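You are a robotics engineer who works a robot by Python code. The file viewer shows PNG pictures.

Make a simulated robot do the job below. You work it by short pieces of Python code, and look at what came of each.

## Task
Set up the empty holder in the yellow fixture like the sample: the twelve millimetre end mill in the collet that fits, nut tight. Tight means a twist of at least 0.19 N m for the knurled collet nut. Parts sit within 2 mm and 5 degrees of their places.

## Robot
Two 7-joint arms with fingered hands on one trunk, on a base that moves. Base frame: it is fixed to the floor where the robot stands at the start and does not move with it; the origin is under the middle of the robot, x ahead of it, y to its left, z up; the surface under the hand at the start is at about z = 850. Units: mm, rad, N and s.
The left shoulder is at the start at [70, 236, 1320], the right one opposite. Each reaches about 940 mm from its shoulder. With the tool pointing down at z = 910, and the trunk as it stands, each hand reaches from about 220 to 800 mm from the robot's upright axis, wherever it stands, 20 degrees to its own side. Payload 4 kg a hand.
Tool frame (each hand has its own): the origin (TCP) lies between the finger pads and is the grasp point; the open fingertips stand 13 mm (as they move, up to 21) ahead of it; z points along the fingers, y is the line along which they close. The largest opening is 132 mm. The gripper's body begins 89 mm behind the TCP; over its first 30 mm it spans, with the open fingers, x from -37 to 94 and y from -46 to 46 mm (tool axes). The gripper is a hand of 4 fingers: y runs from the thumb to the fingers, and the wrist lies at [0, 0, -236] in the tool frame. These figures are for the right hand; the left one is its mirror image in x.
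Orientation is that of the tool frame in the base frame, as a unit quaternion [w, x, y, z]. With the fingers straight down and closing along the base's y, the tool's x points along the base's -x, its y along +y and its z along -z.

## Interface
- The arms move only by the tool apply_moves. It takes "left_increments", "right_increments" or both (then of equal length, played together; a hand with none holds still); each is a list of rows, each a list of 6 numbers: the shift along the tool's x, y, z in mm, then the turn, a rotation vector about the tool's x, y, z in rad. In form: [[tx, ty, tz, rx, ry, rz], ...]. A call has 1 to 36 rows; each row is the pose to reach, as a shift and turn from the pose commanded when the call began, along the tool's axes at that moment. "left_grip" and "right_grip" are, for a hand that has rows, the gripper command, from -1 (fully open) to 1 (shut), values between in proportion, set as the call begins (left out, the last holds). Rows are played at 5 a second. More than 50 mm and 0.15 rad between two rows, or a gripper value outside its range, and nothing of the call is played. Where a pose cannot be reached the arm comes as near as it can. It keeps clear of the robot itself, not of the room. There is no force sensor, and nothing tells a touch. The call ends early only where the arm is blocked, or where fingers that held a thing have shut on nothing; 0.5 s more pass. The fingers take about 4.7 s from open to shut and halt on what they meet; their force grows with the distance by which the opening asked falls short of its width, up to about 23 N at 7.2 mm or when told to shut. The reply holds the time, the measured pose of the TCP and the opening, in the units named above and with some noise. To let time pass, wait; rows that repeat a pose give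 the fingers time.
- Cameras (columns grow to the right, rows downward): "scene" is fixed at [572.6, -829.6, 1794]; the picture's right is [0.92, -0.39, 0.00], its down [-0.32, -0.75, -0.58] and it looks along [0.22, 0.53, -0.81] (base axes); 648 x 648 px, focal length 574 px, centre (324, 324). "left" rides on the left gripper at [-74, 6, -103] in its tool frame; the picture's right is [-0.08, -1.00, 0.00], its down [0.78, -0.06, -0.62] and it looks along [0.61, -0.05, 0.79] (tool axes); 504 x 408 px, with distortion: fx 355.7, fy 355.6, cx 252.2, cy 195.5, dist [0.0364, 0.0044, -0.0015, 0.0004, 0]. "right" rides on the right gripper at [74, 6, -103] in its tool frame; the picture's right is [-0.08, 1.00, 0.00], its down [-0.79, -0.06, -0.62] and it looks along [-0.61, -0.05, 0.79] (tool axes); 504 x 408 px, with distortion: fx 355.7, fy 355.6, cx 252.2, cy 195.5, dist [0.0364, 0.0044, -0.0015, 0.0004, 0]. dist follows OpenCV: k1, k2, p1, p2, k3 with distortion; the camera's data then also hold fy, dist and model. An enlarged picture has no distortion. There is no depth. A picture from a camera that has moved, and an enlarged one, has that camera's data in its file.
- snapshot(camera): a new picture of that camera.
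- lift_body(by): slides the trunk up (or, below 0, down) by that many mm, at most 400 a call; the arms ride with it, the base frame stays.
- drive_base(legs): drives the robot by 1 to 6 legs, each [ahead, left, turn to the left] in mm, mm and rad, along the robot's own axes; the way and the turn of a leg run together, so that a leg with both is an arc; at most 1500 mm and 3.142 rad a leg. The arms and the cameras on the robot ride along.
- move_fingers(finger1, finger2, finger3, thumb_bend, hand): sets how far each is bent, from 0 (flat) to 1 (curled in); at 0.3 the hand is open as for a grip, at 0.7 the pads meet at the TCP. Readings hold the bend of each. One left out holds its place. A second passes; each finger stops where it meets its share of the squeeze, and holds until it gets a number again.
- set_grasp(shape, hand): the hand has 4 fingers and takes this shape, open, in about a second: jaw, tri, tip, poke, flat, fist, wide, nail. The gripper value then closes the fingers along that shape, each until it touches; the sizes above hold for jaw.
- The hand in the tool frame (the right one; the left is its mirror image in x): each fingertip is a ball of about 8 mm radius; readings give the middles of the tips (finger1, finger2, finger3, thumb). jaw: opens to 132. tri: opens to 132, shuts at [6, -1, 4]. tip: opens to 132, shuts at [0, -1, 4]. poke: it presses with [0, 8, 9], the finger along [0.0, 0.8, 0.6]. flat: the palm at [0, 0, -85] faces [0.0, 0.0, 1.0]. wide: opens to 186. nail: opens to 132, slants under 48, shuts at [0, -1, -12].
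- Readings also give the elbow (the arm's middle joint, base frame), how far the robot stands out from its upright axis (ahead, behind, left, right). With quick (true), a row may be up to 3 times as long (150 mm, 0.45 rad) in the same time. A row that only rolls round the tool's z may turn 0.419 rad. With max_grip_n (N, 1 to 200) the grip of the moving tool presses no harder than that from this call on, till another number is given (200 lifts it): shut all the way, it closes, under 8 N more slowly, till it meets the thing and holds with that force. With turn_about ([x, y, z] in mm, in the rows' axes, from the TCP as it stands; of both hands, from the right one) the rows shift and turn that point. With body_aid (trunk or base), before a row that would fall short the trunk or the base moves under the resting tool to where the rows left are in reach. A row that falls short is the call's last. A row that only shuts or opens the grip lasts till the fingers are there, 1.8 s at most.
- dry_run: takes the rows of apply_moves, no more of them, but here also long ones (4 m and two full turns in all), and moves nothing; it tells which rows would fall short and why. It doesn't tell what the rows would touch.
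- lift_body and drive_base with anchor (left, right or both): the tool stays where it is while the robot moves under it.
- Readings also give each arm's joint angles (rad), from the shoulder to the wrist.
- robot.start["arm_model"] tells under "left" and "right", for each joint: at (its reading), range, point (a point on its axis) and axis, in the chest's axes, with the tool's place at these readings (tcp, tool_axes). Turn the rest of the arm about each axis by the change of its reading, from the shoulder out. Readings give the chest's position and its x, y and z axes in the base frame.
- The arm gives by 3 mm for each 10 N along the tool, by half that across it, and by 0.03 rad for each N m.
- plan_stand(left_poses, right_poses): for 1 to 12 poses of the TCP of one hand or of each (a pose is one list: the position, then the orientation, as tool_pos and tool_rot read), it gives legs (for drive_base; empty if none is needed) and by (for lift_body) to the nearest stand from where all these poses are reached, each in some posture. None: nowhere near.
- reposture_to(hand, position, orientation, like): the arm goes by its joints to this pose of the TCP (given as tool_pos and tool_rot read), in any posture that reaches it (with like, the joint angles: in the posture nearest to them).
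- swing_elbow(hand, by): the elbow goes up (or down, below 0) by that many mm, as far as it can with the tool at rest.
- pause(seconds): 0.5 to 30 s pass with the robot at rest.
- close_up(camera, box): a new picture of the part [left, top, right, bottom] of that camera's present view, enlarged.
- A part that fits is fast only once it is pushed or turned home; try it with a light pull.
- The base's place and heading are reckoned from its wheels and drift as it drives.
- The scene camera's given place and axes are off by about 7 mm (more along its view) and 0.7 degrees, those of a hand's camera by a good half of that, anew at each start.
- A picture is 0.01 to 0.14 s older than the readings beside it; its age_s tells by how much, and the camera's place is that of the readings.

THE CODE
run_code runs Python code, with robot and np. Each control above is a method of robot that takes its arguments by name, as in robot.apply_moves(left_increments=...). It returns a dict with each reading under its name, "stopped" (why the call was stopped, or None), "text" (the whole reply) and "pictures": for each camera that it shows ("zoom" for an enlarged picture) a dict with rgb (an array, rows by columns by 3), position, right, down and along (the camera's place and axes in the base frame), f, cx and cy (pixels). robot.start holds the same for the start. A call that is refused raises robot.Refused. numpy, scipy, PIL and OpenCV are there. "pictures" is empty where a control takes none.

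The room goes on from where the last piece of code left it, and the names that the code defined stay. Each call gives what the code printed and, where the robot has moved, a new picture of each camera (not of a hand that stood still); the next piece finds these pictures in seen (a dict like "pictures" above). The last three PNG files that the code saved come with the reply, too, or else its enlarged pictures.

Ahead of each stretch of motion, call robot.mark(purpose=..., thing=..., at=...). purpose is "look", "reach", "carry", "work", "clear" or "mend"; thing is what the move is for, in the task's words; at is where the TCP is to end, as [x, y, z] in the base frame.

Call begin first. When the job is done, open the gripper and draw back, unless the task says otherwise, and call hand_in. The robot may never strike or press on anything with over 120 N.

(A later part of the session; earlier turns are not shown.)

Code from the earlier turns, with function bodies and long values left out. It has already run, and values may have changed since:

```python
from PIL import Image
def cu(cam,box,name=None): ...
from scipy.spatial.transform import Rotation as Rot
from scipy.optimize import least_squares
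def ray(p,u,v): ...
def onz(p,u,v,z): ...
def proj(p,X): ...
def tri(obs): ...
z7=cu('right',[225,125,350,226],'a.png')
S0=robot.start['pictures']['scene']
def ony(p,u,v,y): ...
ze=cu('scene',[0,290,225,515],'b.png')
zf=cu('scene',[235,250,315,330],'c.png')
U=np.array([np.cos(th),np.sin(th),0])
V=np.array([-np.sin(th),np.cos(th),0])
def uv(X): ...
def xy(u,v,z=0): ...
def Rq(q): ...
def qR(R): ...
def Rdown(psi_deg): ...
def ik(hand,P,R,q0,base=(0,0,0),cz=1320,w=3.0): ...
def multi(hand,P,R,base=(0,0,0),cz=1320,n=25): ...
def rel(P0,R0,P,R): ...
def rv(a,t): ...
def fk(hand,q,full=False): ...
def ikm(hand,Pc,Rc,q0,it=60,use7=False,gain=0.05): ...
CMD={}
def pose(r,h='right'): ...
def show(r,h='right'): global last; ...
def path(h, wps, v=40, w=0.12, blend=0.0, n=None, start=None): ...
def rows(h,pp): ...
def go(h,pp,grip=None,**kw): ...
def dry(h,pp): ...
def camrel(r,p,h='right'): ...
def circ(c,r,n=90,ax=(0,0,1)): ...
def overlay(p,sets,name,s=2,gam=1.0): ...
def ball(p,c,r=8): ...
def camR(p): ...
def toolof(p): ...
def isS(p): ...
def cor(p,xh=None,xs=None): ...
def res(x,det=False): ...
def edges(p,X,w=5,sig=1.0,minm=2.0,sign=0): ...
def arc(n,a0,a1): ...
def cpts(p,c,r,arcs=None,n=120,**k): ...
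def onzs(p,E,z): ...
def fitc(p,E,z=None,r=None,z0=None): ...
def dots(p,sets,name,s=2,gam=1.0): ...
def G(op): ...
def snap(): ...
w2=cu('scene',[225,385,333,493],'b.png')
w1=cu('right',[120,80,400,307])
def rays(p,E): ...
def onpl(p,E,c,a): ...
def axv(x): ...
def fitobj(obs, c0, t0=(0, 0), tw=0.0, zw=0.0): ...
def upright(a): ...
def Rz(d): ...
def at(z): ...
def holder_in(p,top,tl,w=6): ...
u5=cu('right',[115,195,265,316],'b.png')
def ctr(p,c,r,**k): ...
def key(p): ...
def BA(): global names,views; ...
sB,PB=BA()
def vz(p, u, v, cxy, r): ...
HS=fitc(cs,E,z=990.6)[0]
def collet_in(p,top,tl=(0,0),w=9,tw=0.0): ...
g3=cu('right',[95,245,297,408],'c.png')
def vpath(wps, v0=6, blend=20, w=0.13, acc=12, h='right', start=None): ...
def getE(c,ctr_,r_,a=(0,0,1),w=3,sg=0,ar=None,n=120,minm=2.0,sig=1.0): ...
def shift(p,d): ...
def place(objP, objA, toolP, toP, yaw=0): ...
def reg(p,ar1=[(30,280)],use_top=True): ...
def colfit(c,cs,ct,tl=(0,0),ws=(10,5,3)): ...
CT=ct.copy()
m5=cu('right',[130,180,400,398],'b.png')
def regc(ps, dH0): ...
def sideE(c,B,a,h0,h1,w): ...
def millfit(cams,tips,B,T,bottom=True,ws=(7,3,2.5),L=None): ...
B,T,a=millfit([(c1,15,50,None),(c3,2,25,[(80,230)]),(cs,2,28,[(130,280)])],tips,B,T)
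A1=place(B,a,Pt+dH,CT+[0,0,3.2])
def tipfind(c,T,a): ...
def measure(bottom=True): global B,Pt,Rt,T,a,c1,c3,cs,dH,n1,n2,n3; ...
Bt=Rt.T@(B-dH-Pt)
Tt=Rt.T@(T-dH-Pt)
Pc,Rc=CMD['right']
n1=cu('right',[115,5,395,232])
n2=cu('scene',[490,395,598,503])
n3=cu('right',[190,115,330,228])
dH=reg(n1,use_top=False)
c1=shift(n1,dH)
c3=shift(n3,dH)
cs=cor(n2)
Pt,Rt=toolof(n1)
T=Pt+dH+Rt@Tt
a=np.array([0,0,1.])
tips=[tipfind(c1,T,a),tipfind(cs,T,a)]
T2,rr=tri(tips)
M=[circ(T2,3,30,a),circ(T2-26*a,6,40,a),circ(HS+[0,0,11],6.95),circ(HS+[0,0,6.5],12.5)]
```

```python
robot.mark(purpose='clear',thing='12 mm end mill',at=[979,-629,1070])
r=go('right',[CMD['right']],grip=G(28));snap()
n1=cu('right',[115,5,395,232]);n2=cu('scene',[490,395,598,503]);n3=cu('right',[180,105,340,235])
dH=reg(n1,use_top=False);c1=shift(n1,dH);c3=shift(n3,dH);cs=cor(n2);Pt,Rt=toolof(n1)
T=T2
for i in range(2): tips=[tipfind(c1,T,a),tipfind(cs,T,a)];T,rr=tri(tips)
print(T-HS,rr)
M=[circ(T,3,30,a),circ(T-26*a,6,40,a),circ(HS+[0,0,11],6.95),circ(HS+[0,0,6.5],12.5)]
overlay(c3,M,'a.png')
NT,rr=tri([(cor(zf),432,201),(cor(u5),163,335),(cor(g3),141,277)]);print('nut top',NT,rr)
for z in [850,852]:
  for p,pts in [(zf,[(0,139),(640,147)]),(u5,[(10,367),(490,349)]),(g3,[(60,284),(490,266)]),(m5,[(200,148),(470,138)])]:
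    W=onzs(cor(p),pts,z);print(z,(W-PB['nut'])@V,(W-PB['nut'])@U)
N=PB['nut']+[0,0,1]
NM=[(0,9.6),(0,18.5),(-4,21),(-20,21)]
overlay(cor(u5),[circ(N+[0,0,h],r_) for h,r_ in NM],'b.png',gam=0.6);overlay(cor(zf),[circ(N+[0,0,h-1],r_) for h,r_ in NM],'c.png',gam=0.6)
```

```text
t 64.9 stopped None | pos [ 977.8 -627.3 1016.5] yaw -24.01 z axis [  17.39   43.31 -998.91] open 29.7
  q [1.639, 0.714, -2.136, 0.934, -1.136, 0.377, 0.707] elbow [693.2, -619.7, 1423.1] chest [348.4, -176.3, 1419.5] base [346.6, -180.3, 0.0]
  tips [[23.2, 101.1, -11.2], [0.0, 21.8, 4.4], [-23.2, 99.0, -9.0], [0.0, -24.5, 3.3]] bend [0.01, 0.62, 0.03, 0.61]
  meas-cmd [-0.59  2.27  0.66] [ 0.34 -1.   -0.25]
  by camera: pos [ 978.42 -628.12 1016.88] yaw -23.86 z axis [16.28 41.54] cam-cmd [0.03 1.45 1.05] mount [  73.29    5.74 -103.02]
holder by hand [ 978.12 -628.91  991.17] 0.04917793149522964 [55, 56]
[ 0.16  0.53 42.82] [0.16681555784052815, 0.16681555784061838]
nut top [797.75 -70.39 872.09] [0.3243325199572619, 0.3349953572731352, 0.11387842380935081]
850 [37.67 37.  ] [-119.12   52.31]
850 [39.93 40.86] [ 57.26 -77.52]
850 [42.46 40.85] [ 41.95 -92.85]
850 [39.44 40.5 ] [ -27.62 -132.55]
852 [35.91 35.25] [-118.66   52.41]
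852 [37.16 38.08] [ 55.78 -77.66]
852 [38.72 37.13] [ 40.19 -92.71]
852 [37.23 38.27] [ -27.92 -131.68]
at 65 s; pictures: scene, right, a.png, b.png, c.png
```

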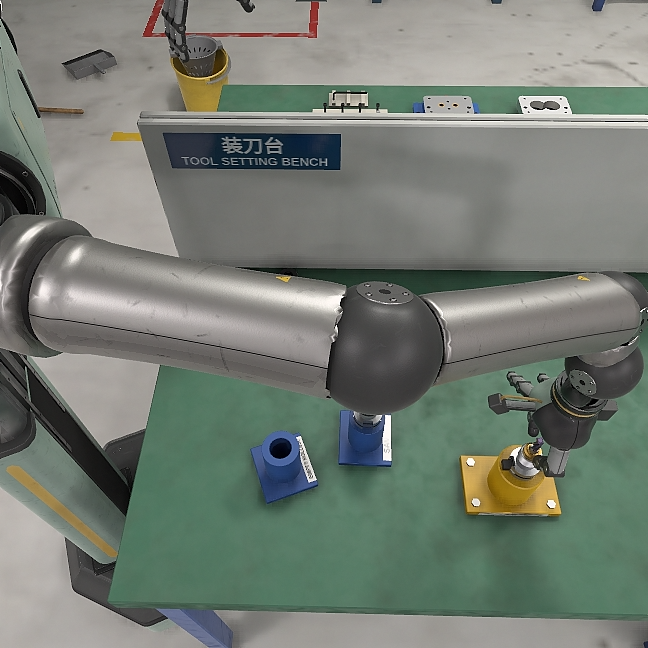

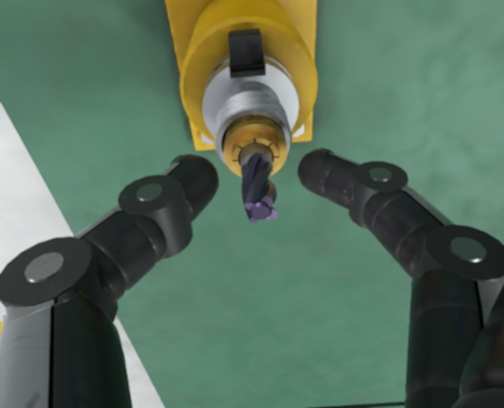

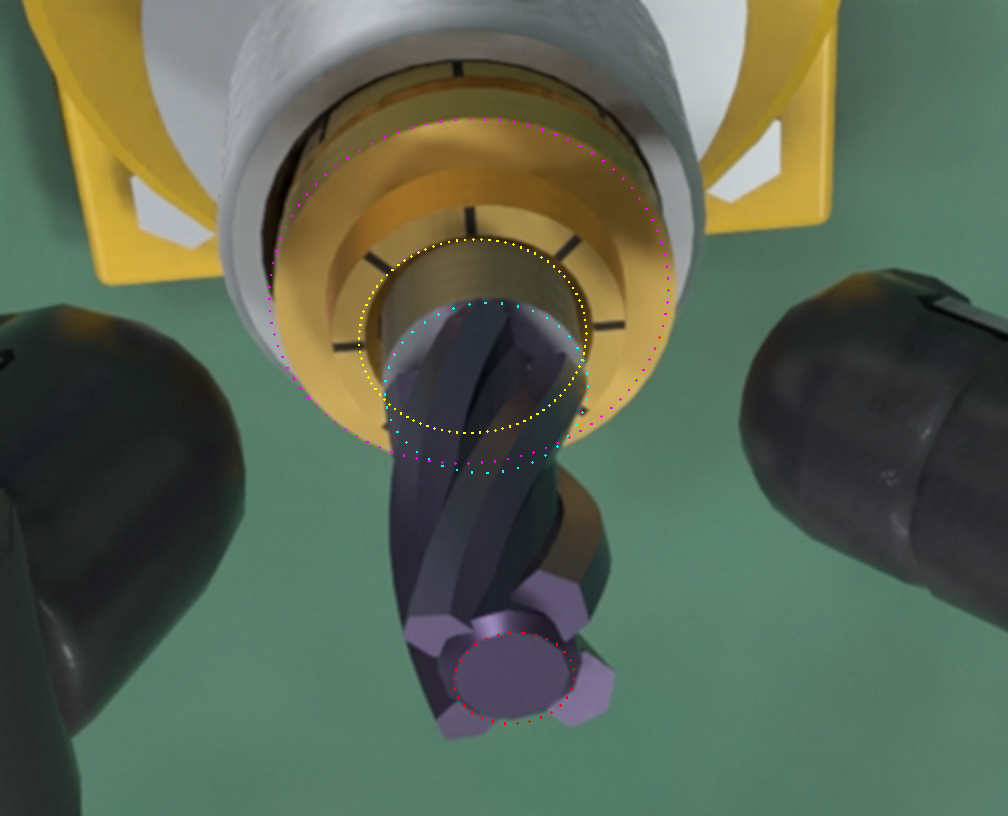

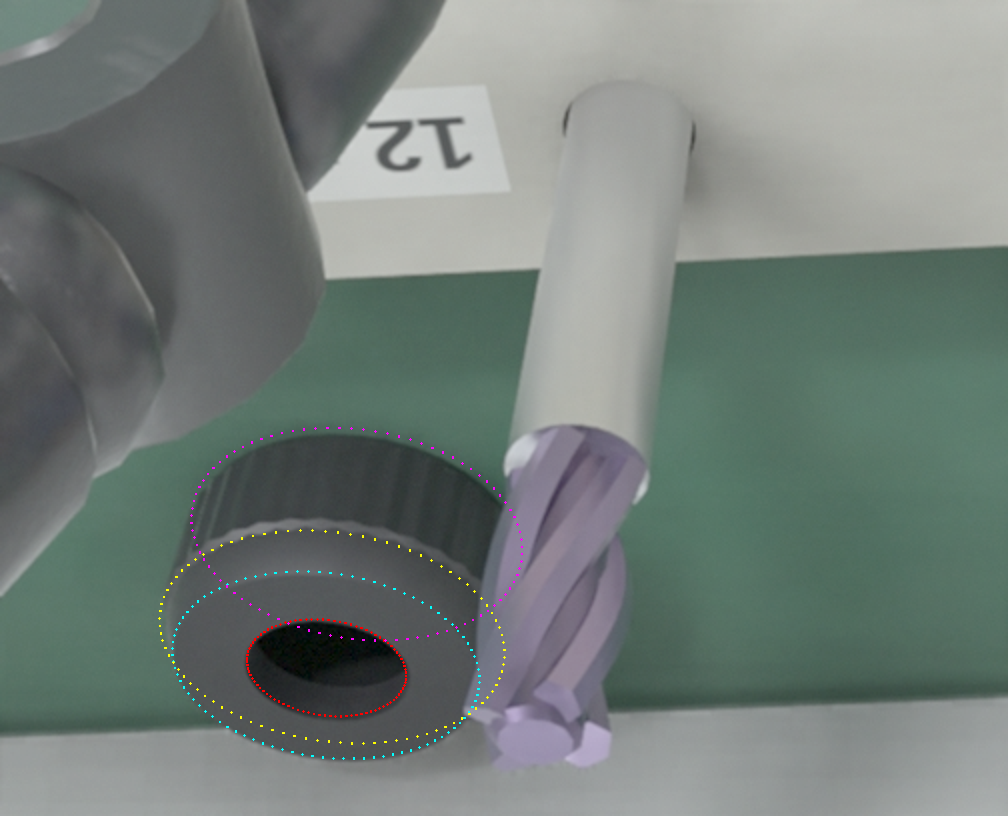

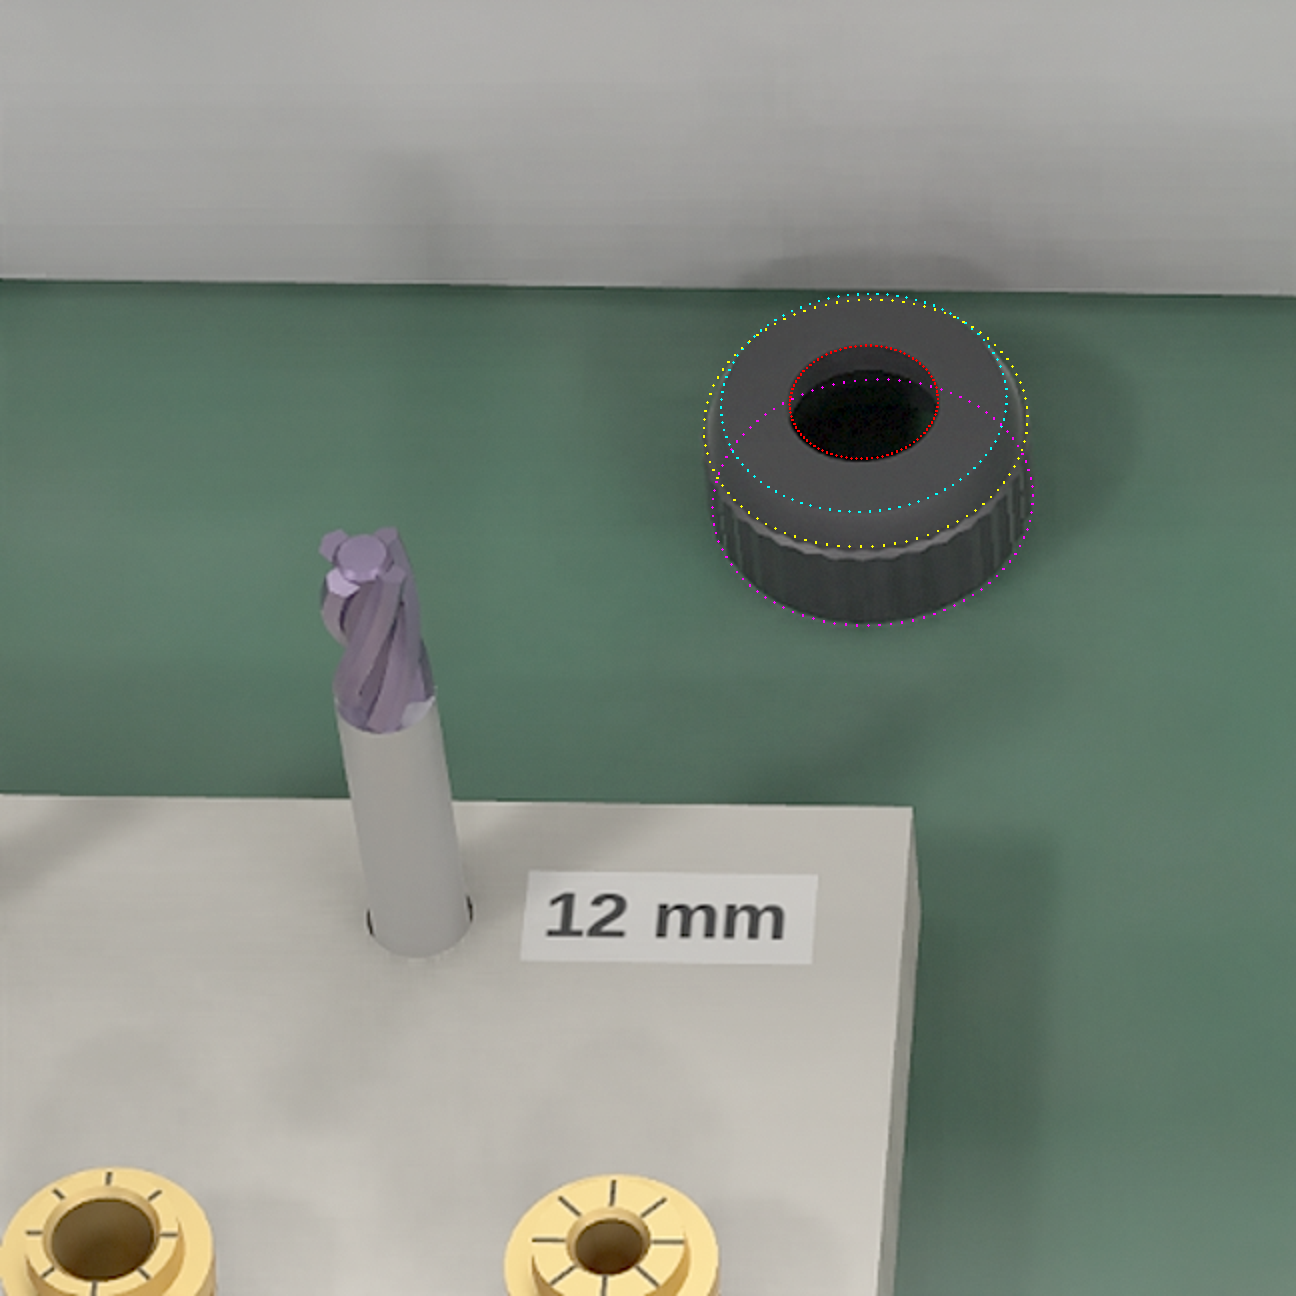

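```python
def intool(p,hp):
    c=cor(p);P,R=toolof(hp);c.update(position=R.T@(c['position']-P),right=R.T@c['right'],down=R.T@c['down'],along=R.T@c['along']);return c
ca=intool(w2,w1);cb=intool(ze,z7)
for pa,pb in [((530,120),(224,181)),((541,66),(218,149)),((530,184),(257,232)),((436,99),(158,203)),((543,125),(252,195))]: print(tri([(ca,*pa),(cb,*pb)]))
cs0=cor(S0);NUT=np.array([798.4,-69.5,871.0])
def onv(p,u,v,off):
    o,d=ray(p,u,v);return o+d*((NUT+off*V-o)@V)/(d@V)
print('wall top',onv(cs0,139,122,38),onv(cs0,400,124,38),(onv(cs0,139,122,38)-NUT)@U,(onv(cs0,182,267,38)-NUT)@U)
def Rtilt(yaw,t): return Rdown(yaw)@Rot.from_euler('y',-t,degrees=True).as_matrix()
for t in [15,18,20,22]:
    R=Rtilt(72,t);print(t,'z',R[:,2],'block',[round(float((R@np.array(p))@V),1) for p in [(-64,-14,-98),(-64,14,-98),(-37,-30,-89),(-34,78,4),(-34,45,-89)]],'wrist',(R@[0,0,-236])@V)
ch=np.array(last['chest position']);q=np.array(last['right_joint angles'])
q1,e,m,el=ikm('right',NUT-ch,Rtilt(72,20),q);print(q1,e,m,(fk('right',q1,True)[2]+ch-NUT)@V)
for yaw in [76,50,20,-24,-60,-90,-120,-140]:
    q2,e,m,el=ikm('right',HS+[0,0,15]-ch,Rtilt(yaw,20),q);q3,e3,m3,el=ikm('right',HS+[0,0,75]-ch,Rtilt(yaw,20),q);print(yaw,q2,round(e,1),round(m,2),round(e3,1),round(m3,2))
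```

```text
(array([ -59.55,  -15.1 , -143.56]), [1.6888851287870787, 1.6888851287870754])
(array([ -58.49,   -0.48, -140.98]), [1.1737677250808878, 1.1737677250808682])
(array([ -59.45,  -15.91, -114.75]), [1.4478312337078811, 1.4478312337079016])
(array([ -39.11,  -14.7 , -142.45]), [1.0641981326755714, 1.0641981326755874])
(array([ -59.  ,   -0.21, -113.2 ]), [0.5904665607853778, 0.5904665607853677])
wall top [ 602.28   57.58 1211.31] [ 998.7  -115.48 1209.96] -230.58592589501018 -235.1540028749656
15 z [ 0.08  0.25 -0.97] block [37.6, 34.9, 15.6, 26.1, 5.4] wrist -60.791354311332846
18 z [ 0.1   0.29 -0.95] block [31.8, 29.1, 10.6, 25.8, 0.4] wrist -72.5818364171363
20 z [ 0.11  0.33 -0.94] block [27.9, 25.1, 7.2, 25.6, -2.9] wrist -80.33360800897671
22 z [ 0.12  0.36 -0.93] block [23.9, 21.2, 3.9, 25.3, -6.2] wrist -87.98750547390193
[ 1.09  0.17 -1.76  1.45 -0.85 -0.4  -0.16] 1.632702903446565e-13 0.5703713445943165 [-398.43 -465.6  -445.16 -368.88 -106.55  -80.44  -61.72]
76 [ 1.53  0.76 -2.1   0.75 -1.    0.71 -1.17] 0.0 0.46 0.0 0.38
50 [ 1.51  0.96 -1.92  1.07 -0.92  0.38 -0.64] 0.0 0.55 0.0 0.47
20 [ 1.47  1.05 -1.83  1.3  -0.88  0.07 -0.06] 0.0 0.59 0.0 0.5
-24 [ 1.53  0.97 -1.9   1.39 -0.98 -0.22  0.84] 0.0 0.49 0.0 0.41
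-60 [ 1.62  0.75 -2.08  1.25 -1.12 -0.17  1.57] 0.0 0.34 0.0 0.28
-90 [ 1.61  0.55 -2.21  0.97 -1.23  0.06  2.04] 0.0 0.24 0.0 0.18
-120 [ 1.49  0.25 -2.52  0.41 -1.3   0.59  2.34] 0.0 0.04 0.0 0.06
-140 [ 1.49  0.18 -3.06  0.43 -0.91  1.14  3.01] 0.0 -0.49 0.0 -0.45
at 65 s; pictures: none, as the robot has not moved
```

```python
Pc,Rc=CMD['right'];Rn=Rtilt(72,17);bias=np.array([0.2,2.2,-0.7])
gn=np.array([NUT[0],NUT[1],862.0])-Rn@[0,-1.5,4]-bias;print(gn)
pre=gn+[0,0,14]-3*V
pp=vpath([(Pc+[0,0,42],Rdown(-24),25),(Pc+[-20,55,70],Rdown(-15),42),([870,-330,1060],Rtilt(35,8),42),(pre+[0,0,70]-45*V,Rn,42),(pre+[0,0,25]-9*V,Rn,25),(pre,Rn,12)],blend=22);print(len(pp))
t=robot.dry_run(right_increments=rows('right',pp+[(gn,Rn)]))['text'];print(t)
if t.startswith('every'):
    robot.mark(purpose='reach',thing='knurled collet nut',at=list(gn))
    r=go('right',pp,grip=G(60));snap()
    k1=cu('right',[130,70,390,280],'a.png');k2=cu('scene',[235,225,335,325],'b.png');k3=cu('scene',[490,405,580,495],'c.png')
```

```text
[796.41 -72.35 866.53]
23
every row is in reach
right fingertips at the last pose, as now bent (base frame): [[693.0, -63.0, 869.0], [777.0, -62.0, 861.0], [709.0, -22.0, 881.0], [820.0, -77.0, 863.0]]
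t 70.5 stopped None | pos [798.6 -74.  880.3] yaw 71.92 z axis [  92.22  276.95 -956.45] open 59.7
  q [1.382, 0.038, -2.128, 1.51, -0.703, -0.218, 0.171] elbow [749.7, -396.5, 1337.2] chest [348.3, -173.7, 1417.9] base [346.6, -180.3, 0.0]
  tips [[23.0, 99.5, -9.9], [0.1, 37.0, 4.9], [-22.9, 101.2, -12.7], [-0.7, -39.5, 3.5]] bend [0.03, 0.52, 0.01, 0.52]
  meas-cmd [ 3.39  1.1  -0.23] [-0.99 -1.43 -1.82]
  by camera: pos [797.18 -73.33 880.6 ] yaw 71.86 z axis [ 89.32 273.61] cam-cmd [1.97 1.77 0.07] mount [  73.48    7.66 -103.15]
at 71 s; pictures: scene, right, a.png, b.png, c.png
```

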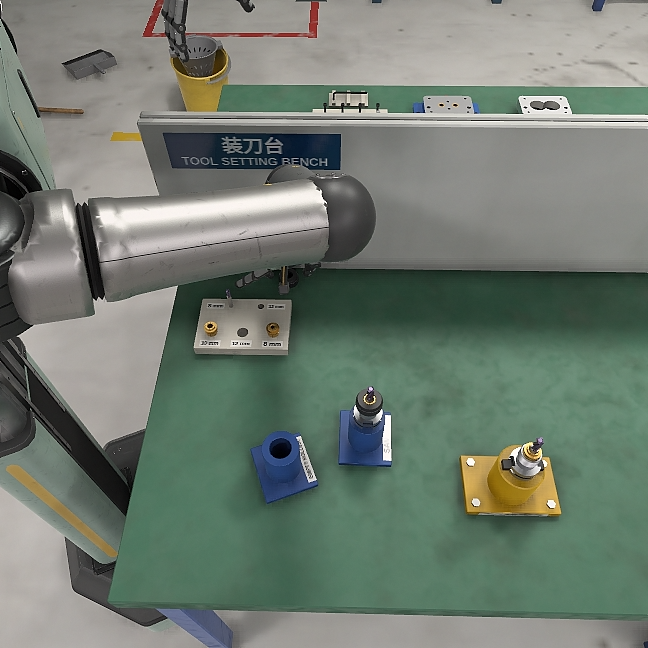

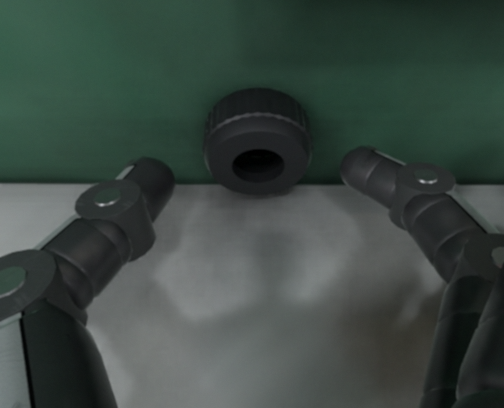

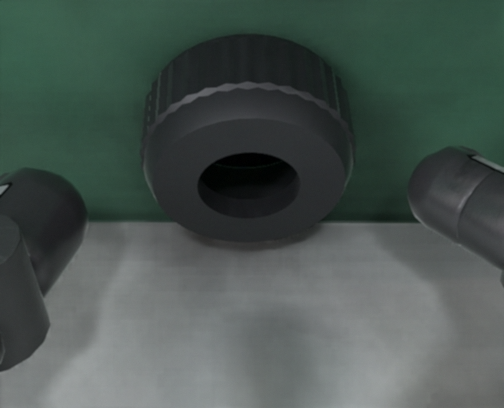

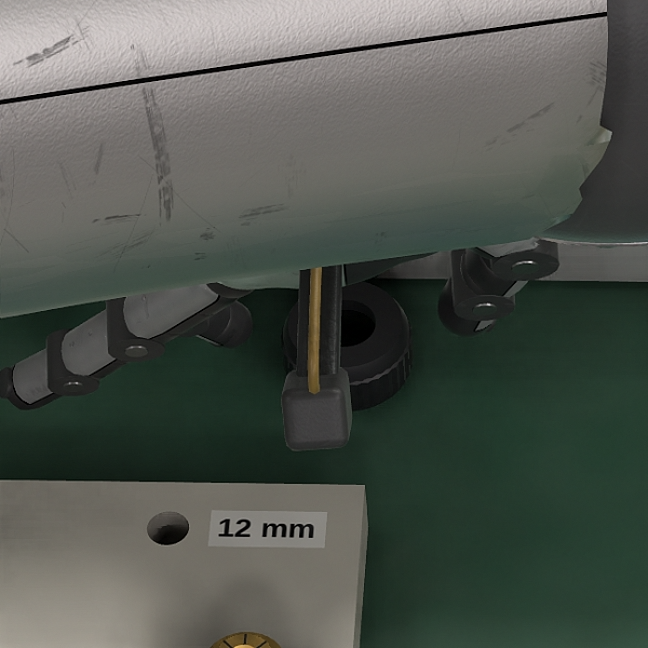

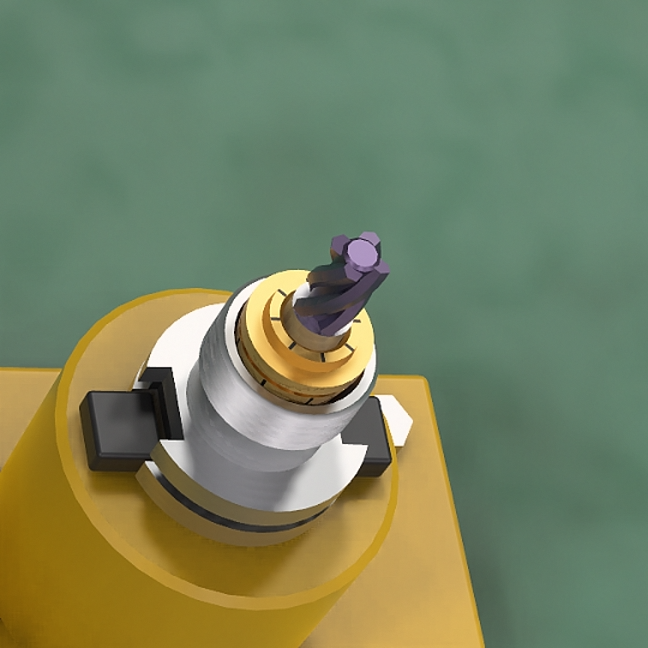

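```python
def avg(cam,box,n=4):
    ps=[cu(cam,box) for i in range(n)];p=dict(ps[0]);p['rgb']=np.mean([q['rgb'] for q in ps],0);return p
k4=avg('right',[180,78,336,204]);c=cor(k4);Pt,Rt=toolof(k4)
for z in [870,871,872]:
    n0=onz(cor(k1),248.5,185,z);E=getE(c,n0,9.6,w=7,sg=1,minm=0.8);f1=fitc(c,E,z=z)
    E2=getE(c,f1[0],18,w=6,sg=0,minm=0.4,sig=1.5);f2=fitc(c,E2,z=z)
    cs=cor(zf);f3=fitc(cs,getE(cs,onz(cs,432,201,z),9.6,w=5,sg=1,minm=0.8),z=z)
    cc=cor(u5);f4=fitc(cc,getE(cc,onz(cc,163,335,z),9.6,w=5,sg=1,minm=0.8),z=z)
    print(f1,f2,'\n   scene',f3,'u5',f4)
N=fitc(c,E,z=871.3)[0]
overlay(c,[circ(N+[0,0,h],r_) for h,r_ in [(0,9.55),(0,18),(-4.5,9.55),(-6,21),(-20,20.3)]],'a.png',gam=0.55)
```

```text
(array([799.03, -68.88, 870.  ]), 10.02, 0.016, 120) (array([799.03, -68.86, 870.  ]), 18.65, 0.046, 120) 
   scene (array([798.12, -69.21, 870.  ]), 9.92, 0.027, 120) u5 (array([799.81, -67.46, 870.  ]), 9.94, 0.022, 120)
(array([798.61, -70.01, 871.  ]), 9.9, 0.016, 120) (array([798.59, -70.01, 871.  ]), 18.49, 0.044, 120) 
   scene (array([797.88, -70.04, 871.  ]), 9.92, 0.029, 120) u5 (array([798.83, -68.47, 871.  ]), 9.88, 0.025, 120)
(array([798.2 , -71.15, 872.  ]), 9.79, 0.012, 120) (array([798.18, -71.15, 872.  ]), 18.28, 0.045, 120) 
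   scene (array([797.63, -70.86, 872.  ]), 9.91, 0.028, 120) u5 (array([797.83, -69.49, 872.  ]), 9.82, 0.033, 120)
at 71 s; pictures: a.png
```

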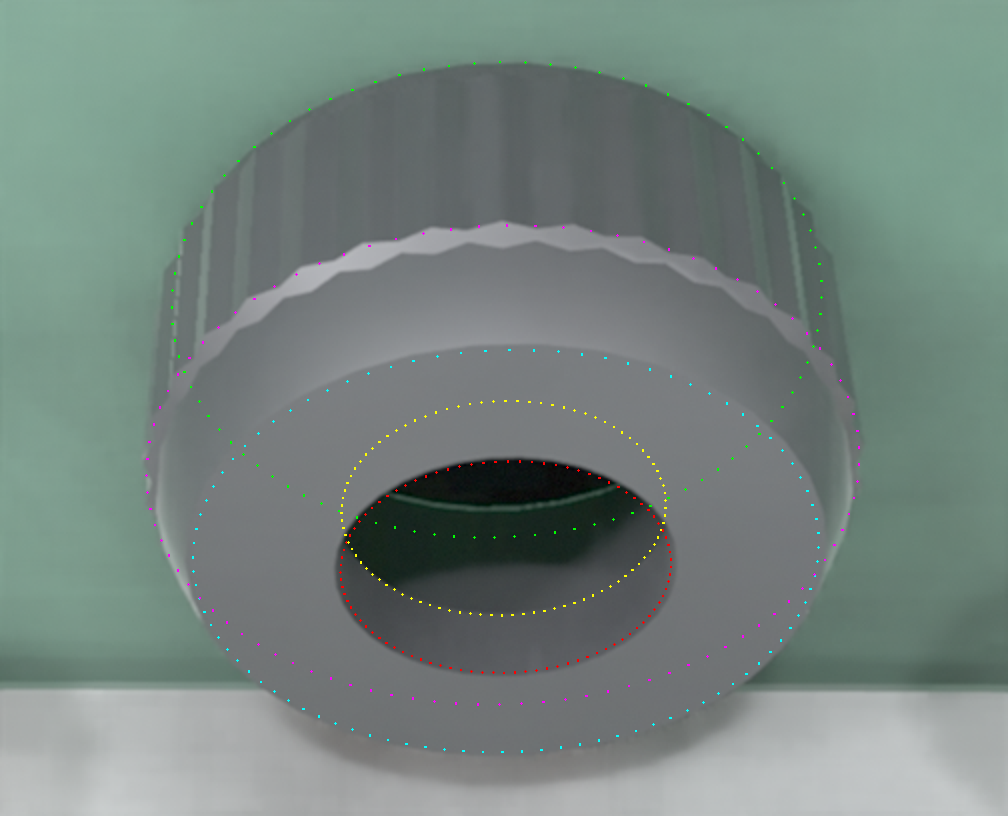

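```python
print('inner bore',np.linalg.norm(onz(c,250,254,851.3)[:2]-N[:2]))
Pc,Rc=CMD['right'];d=np.array([798.5,-70.3,862.3])-Rt@[0,-1.5,4]-Pt;print(d)
tg=(Pc+d,Rc)
r=go('right',path('right',[tg],n=3),grip=G(52));snap()
k5=avg('right',[170,100,350,246]);c=cor(k5);Pt,Rt=toolof(k5)
E=getE(c,np.array([798.5,-70.3,871.2]),9.88,w=10,sg=1,minm=0.8);f1=fitc(c,E,r=9.88,z0=871.2);print(f1,fitc(c,E,z=871.2));o=Rt.T@(f1[0]-[0,0,9]-Pt);print('grasp point in tool',o)
if abs(o[0])<1.3 and abs(o[1]+1.5)<2 and abs(o[2]-4)<2:
    r=go('right',[tg],grip=1,max_grip_n=12);snap()
k6=cu('right',[130,70,390,280],'a.png');k7=cu('scene',[235,225,335,325],'b.png')
```

```text
inner bore 17.160009348780836
[ -0.46   2.4  -14.46]
t 71.6 stopped None | pos [796.  -72.1 865.5] yaw 71.92 z axis [  92.22  276.95 -956.45] open 50.1
  q [1.351, 0.024, -2.14, 1.47, -0.682, -0.22, 0.148] elbow [751.2, -391.5, 1325.0] chest [348.2, -173.8, 1417.9] base [346.6, -180.3, 0.0]
  tips [[23.1, 102.4, -11.7], [-0.1, 32.8, 5.1], [-23.0, 99.2, -9.1], [0.6, -34.7, 3.7]] bend [0.02, 0.55, 0.04, 0.55]
  meas-cmd [ 1.25  0.6  -0.56] [-0.99 -1.43 -1.82]
  by camera: pos [796.19 -70.23 866.12] yaw 72.01 z axis [ 90.3  276.51] cam-cmd [1.44 2.47 0.06] mount [  72.16    6.32 -102.75]
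(array([798.4 , -69.45, 872.05]), 9.88, 0.045, 120) (array([798.84, -68.29, 871.2 ]), 10.0, 0.046, 120)
grasp point in tool [-0.47 -1.86  3.36]
t 73.1 stopped None | pos [796.2 -72.4 865.3] yaw 71.95 z axis [  94.97  276.49 -956.31] open 36.9
  q [1.351, 0.024, -2.14, 1.47, -0.682, -0.222, 0.148] elbow [751.2, -391.5, 1325.0] chest [348.3, -173.8, 1417.9] base [346.6, -180.3, 0.0]
  tips [[23.0, 94.8, -7.1], [0.0, 25.1, 5.0], [-22.4, 92.5, -3.8], [0.4, -28.6, 3.7]] bend [0.09, 0.6, 0.11, 0.58]
  meas-cmd [ 1.45  0.3  -0.76] [-1.43 -4.19 -2.23]
  by camera: pos [796.44 -70.53 865.97] yaw 72.02 z axis [ 91.79 275.35] cam-cmd [ 1.69  2.17 -0.09] mount [  72.02    6.2  -102.87]
at 73 s; pictures: scene, right, a.png, b.png
```

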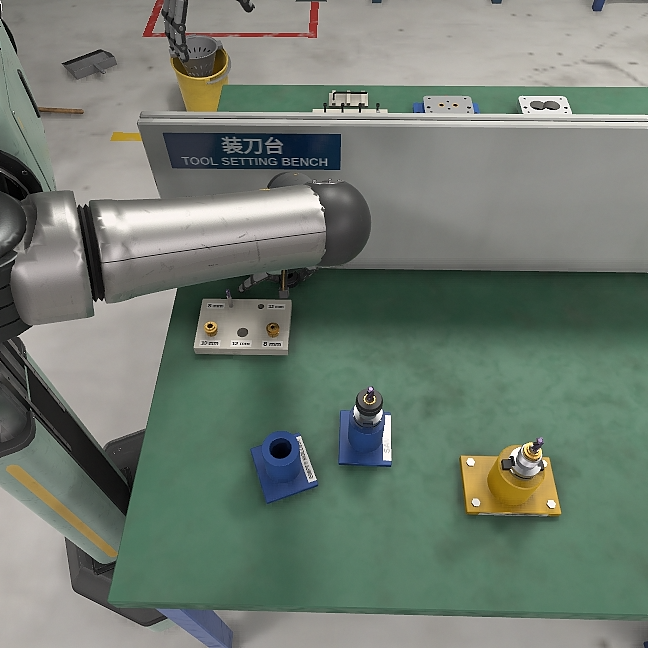

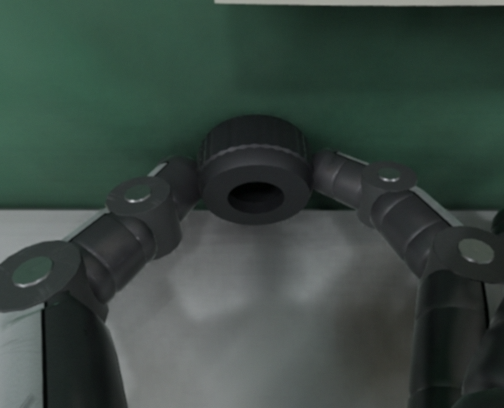

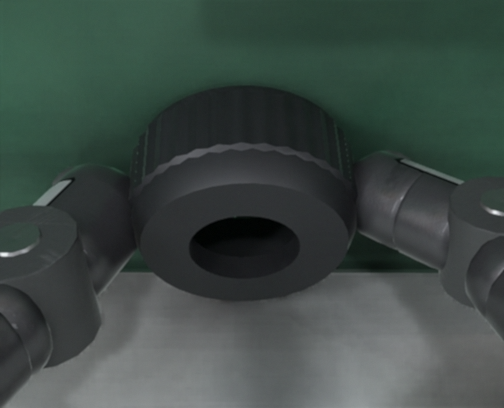

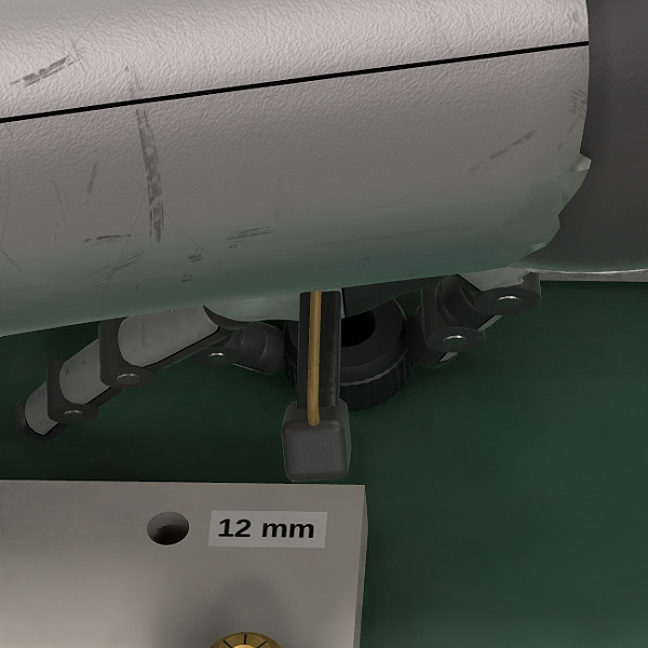

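```python
def nutfit(c,N,tl,yaw,ws=(10,4,3),far=True,extra=[]):
    for w in ws:
        a=axv(tl);near=180+yaw
        arH=None if far else [(near-115,near+115)];arT=None if far else [(near-140,near+140)]
        obs=[(c,getE(c,N,9.88,a,w=w,sg=1 if far else 0,minm=0.8,ar=arH),0,9.88),(c,getE(c,N,18.45,a,w=w,minm=0.4,sig=1.5,ar=arT),0,18.45)]
        if w<8: obs.append((c,getE(c,N-20*a,20.35,a,w=w+2,minm=0.5,ar=[(near-45,near+45)]),-20,20.35))
        N,tl,e=fitobj([o for o in obs if len(o[1])],N,tl,tw=0.03 if w>=8 else 0)
    print('nut',N,'rel holder',N-HS,'lean',tl,'res',e,[len(o[1]) for o in obs]);return N,tl
print('check on the upright nut:');nutfit(cor(k4),np.array([798.5,-70.3,871.2]),(0,0),72)
k8=avg('right',[170,100,350,246]);Pt,Rt=toolof(k8);N,tl=nutfit(cor(k8),f1[0],(0,0),72);Nt=Rt.T@(N-Pt);At=Rt.T@axv(tl);print(Nt,At)
robot.mark(purpose='carry',thing='knurled collet nut',at=[979,-629,1003])
Pc,Rc=CMD['right'];Re=Rtilt(60,17);end=HS+[0,0,72]-Re@Nt-[0.5,1.3,0.5]
pp=vpath([(Pc+[0,0,22]-4*V,Rc,12),(Pc+[0,0,90]-22*V+12*U,Rc,35),([895,-350,1070],Rtilt(65,17),42),(end+[-14,44,20],Re,42),(end,Re,16)],blend=28);print(len(pp))
t=robot.dry_run(right_increments=rows('right',pp))['text'];print(t)
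if t.startswith('every'):
    r=go('right',pp);snap()
    j1=avg('right',[115,15,395,242]);j2=cu('scene',[480,380,588,488],'b.png');j3=avg('right',[170,100,350,246])
    Image.fromarray(j1['rgb'].astype(np.uint8)).save('a.png')
```

```text
check on the upright nut:
nut [798.55 -70.19 871.15] rel holder [-180.28  558.68 -119.45] lean [ 1.55 -1.13] res 0.026227115178766525 [120, 120, 31]
nut [798.38 -69.2  872.01] rel holder [-180.44  559.67 -118.59] lean [1.81 2.61] res 0.029683490390821632 [120, 120, 31]
[-3.54 -1.45 -5.24] [-0.29 -0.   -0.96]
23
every row is in reach
right fingertips at the last pose, as now bent (base frame): [[882.0, -602.0, 1055.0], [955.0, -616.0, 1052.0], [907.0, -565.0, 1067.0], [1001.0, -643.0, 1054.0]]
t 78.7 stopped None | pos [ 974.1 -630.8 1056.1] yaw 60.18 z axis [ 143.3   249.98 -957.59] open 35.6
  q [1.765, 0.916, -2.187, 1.122, -0.967, 0.506, -0.73] elbow [645.8, -672.4, 1445.7] chest [348.2, -176.6, 1419.7] base [346.6, -180.3, 0.0]
  tips [[23.1, 77.9, 4.3], [0.0, 25.1, 5.0], [-22.7, 84.5, 2.5], [0.4, -28.6, 3.7]] bend [0.26, 0.6, 0.19, 0.59]
  meas-cmd [-2.04  0.25  0.04] [-3.84  2.19  3.13]
  by camera: pos [ 974.79 -629.89 1056.19] yaw 60.10 z axis [141.97 248.15] cam-cmd [-1.35  1.16  0.13] mount [  72.84    6.13 -102.54]
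at 79 s; pictures: scene, right, b.png, a.png
```

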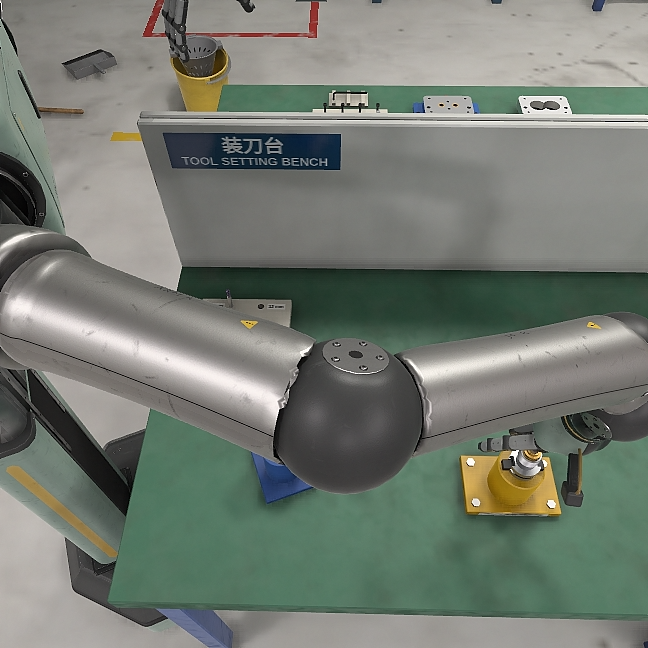

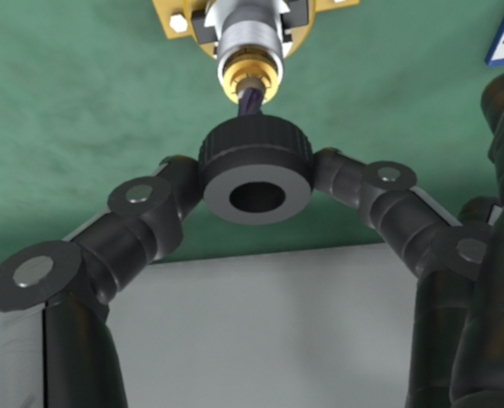

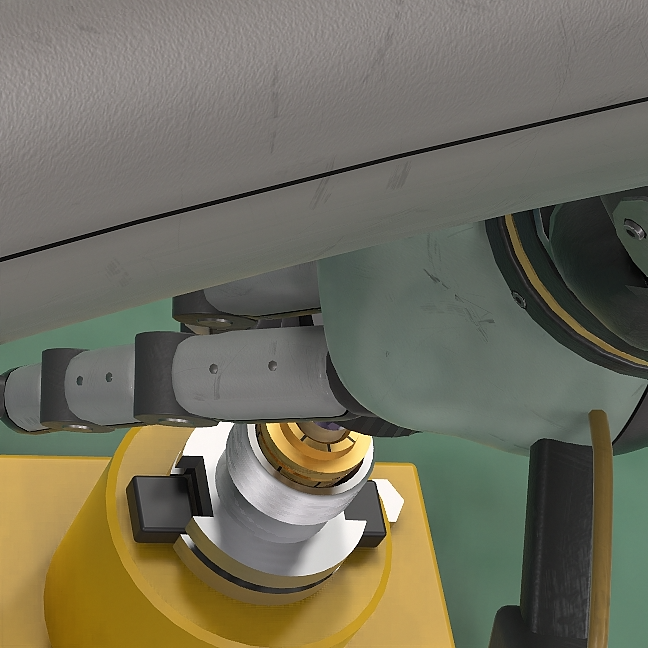

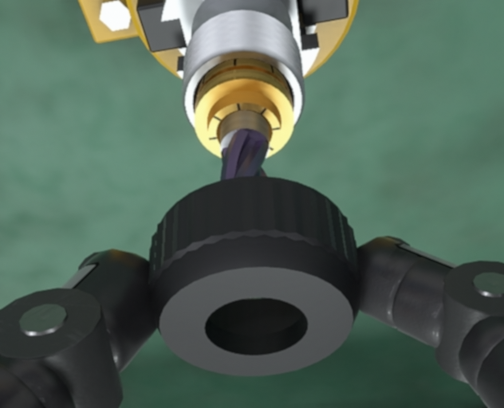

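```python
j4=avg('right',[175,0,330,125],2)
def reg2(p,yaw,d0,parts,ws=(12,6,3),zw=0.0):
    d=np.array(d0,float);near=180+yaw
    for w in ws:
        c=shift(p,d);obs=[]
        for h,r_,sg,ars in parts:
            cen=HS+[0,0,h];E=getE(c,cen,r_,w=w,sg=sg,ar=[(near+a0,near+a1) for a0,a1 in ars])
            if len(E): obs.append((E,cen,r_))
        def f(x): return np.r_[np.concatenate([np.linalg.norm(onzs(shift(p,x),E,cen[2])-cen,axis=1)-r_ for E,cen,r_ in obs]),zw*x[2]]
        s=least_squares(f,d,loss='cauchy',f_scale=0.15);d=s.x
    print('reg',d,np.median(np.abs(s.fun)),[len(o[0]) for o in obs]);return d
d0=HS-onzs(cor(j1),[(182,97),(305,92)],989.6).mean(0)-[0,0,1];print(d0)
dH=reg2(j4,60,[0.5,-0.5,0],[(0,13.15,1,[(-70,70)]),(-1,16,-1,[(-115,-85),(85,115)]),(-52,34.2,0,[(-140,-118),(125,145)])][:2],ws=(7,4,3))
N,tl=nutfit(shift(j3,dH),toolof(j3)[0]+dH+toolof(j3)[1]@Nt,(0,0),60);a=axv(tl)
Pt,Rt=toolof(j3);print(Rt.T@(N-dH-Pt),Rt.T@a)
c=shift(j4,dH)
overlay(c,[circ(HS+[0,0,h],r_) for h,r_ in [(0,13.15),(-1,16),(-16,16),(6.5,12.5),(-32,23),(-52,34.2)]]+[np.array([PB['b4']])],'a.png')
overlay(shift(j3,dH),[circ(N+h*a,r_,90,a) for h,r_ in [(0,9.88),(0,18.45),(-6,21),(-20,20.35)]],'b.png',gam=0.6)
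```

```text
[1.31 0.97 0.  ]
reg [-1.77 -3.69  5.42] 0.08562901358653985 [47, 20]
nut [ 974.92 -632.29 1067.35] rel holder [-3.91 -3.42 76.75] lean [-3.78 15.57] res 0.003354647154143464 [120, 120, 31]
[-3.63 -0.99 -4.91] [-0.3   0.01 -0.95]
at 79 s; pictures: a.png, b.png
```

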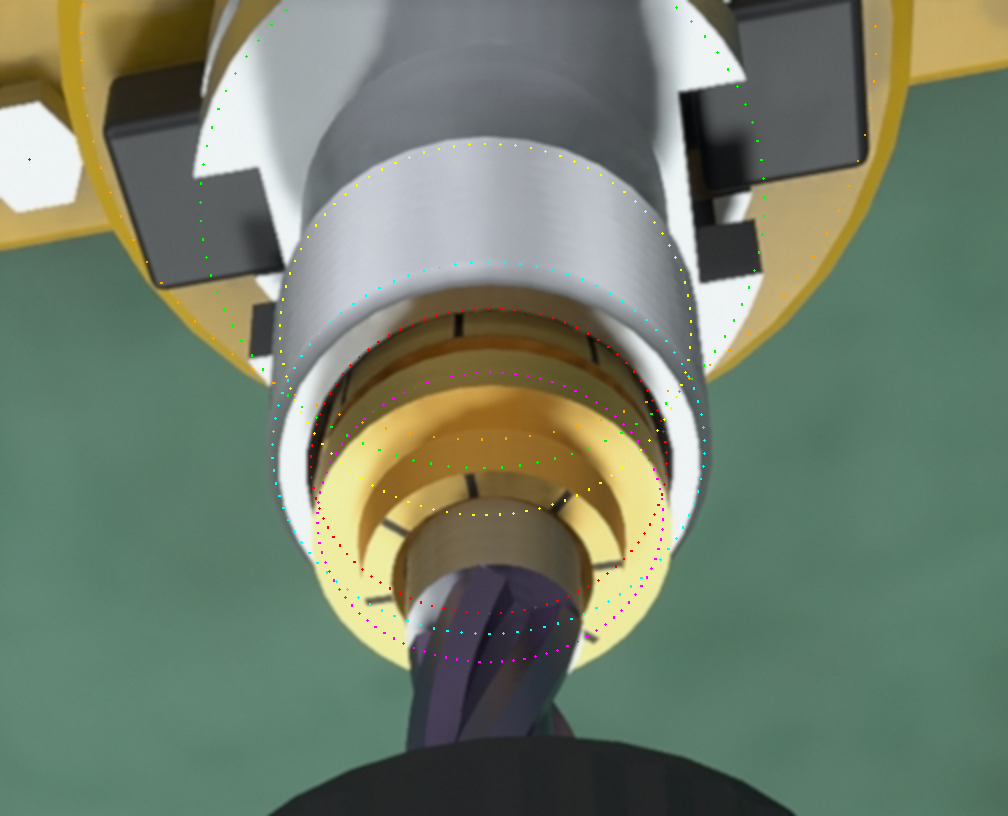

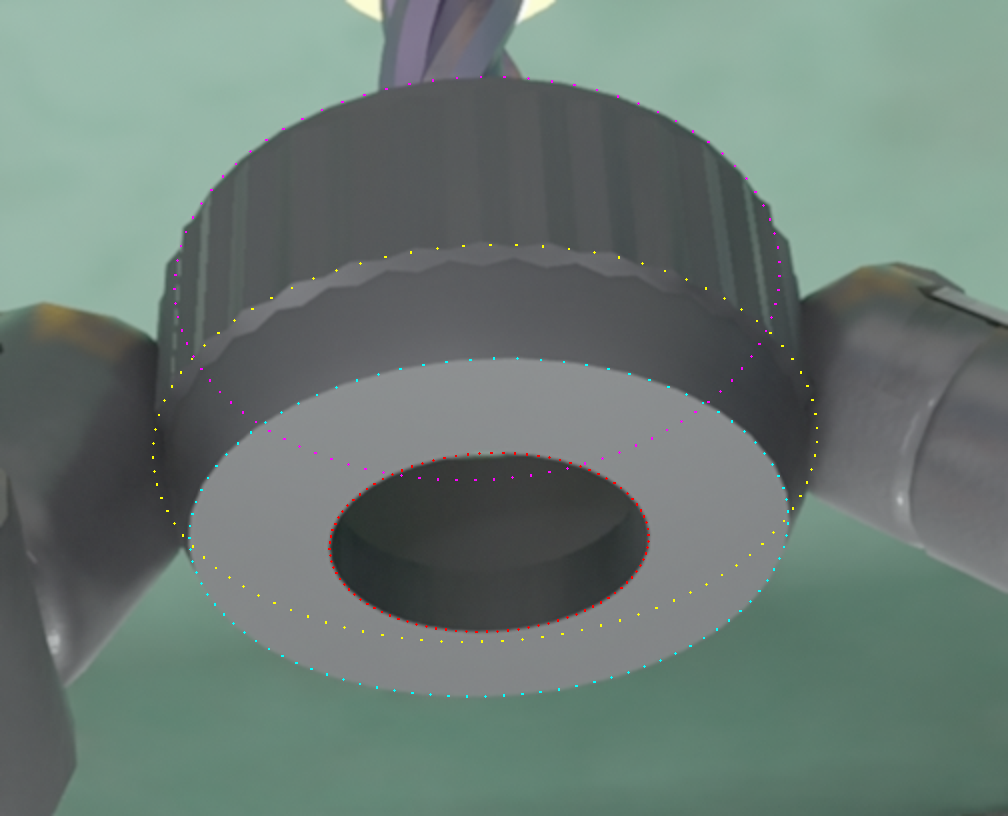

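```python
parts=[(0,13.15,0,[(-80,80)]),(-52,34.2,-1,[(-112,-75),(75,118)]),(-32,23,-1,[(-70,-40),(35,55)])]
dH=reg2(j4,60,[0.8,0.3,0],parts,ws=(5,4,3))
N,tl=nutfit(shift(j3,dH),toolof(j3)[0]+dH+toolof(j3)[1]@Nt,(0,0),60);a=axv(tl)
c=shift(j4,dH)
overlay(c,[circ(HS+[0,0,h],r_) for h,r_ in [(0,13.15),(-1,16),(-16,16),(6.5,12.5),(-32,23),(-52,34.2)]]+[np.array([PB['b4']])],'a.png')
```

```text
reg [ 0.35 -1.43  1.47] 0.11690778516763345 [42, 25, 10]
nut [ 977.04 -630.02 1063.4 ] rel holder [-1.79 -1.15 72.8 ] lean [-3.78 15.57] res 0.003354406242912944 [120, 120, 31]
at 79 s; pictures: a.png
```

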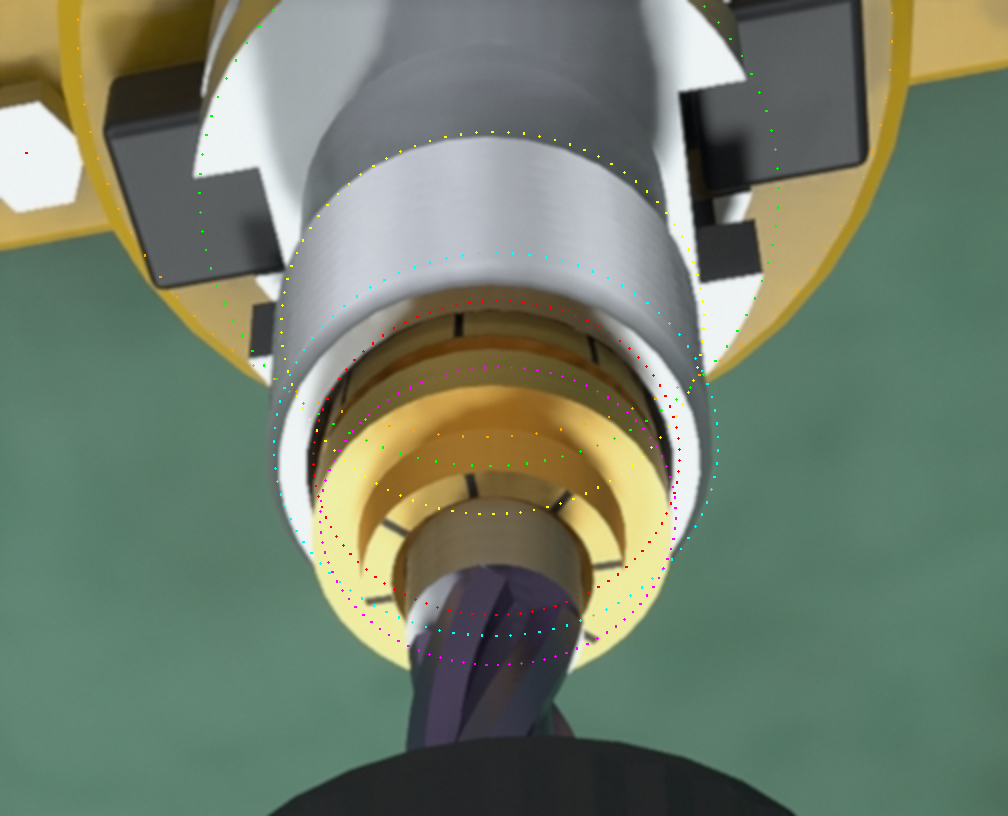

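```python
c=cor(j4)
for z in [-1.5,0,1.5]:
    Q=onzs(c,np.array([(193,177),(762,272),(746,79),(249,358)])/2,HS[2]-32+z);print(z,HS-[0,0,32]-Q.mean(0),np.linalg.norm(Q[0]-Q[1]),np.linalg.norm(Q[2]-Q[3]))
    f1=fitc(c,np.array([(490,309),(307,470),(672,465),(400,331),(580,330)])/2,z=HS[2]+z);print('   ',HS-f1[0],f1[1])
f1=fitc(c,np.array([(490,309),(307,470),(672,465),(400,331),(580,330)])/2,z=HS[2])
dH=reg2(j4,60,HS-f1[0],[(0,13.15,1,[(-80,80)])]+parts[1:],ws=(3,3))
N,tl=nutfit(shift(j3,dH),toolof(j3)[0]+dH+toolof(j3)[1]@Nt,(0,0),60);a=axv(tl)
overlay(shift(j4,dH),[circ(HS+[0,0,h],r_) for h,r_ in [(0,13.15),(-1,16),(-16,16),(6.5,12.5),(-32,23),(-52,34.2)]]+[np.array([PB['b4']])],'a.png')
```

```text
-1.5 [-0.31 -1.6   1.5 ] 46.29452552737742 46.12087175752124
    [-0.44 -1.69  1.5 ] 13.15
0 [ 0.17 -0.85  0.  ] 45.897883337892885 45.725717398632476
    [ 0.16 -0.77  0.  ] 13.01
1.5 [ 0.66 -0.1  -1.5 ] 45.501241148408496 45.330563039743474
    [ 0.76  0.15 -1.5 ] 12.88
reg [ 0.37 -0.58 -0.71] 0.08978896930458546 [53, 17, 12]
nut [ 977.05 -629.17 1061.22] rel holder [-1.77 -0.3  70.62] lean [-3.78 15.57] res 0.003354691373868235 [120, 120, 31]
at 79 s; pictures: a.png
```

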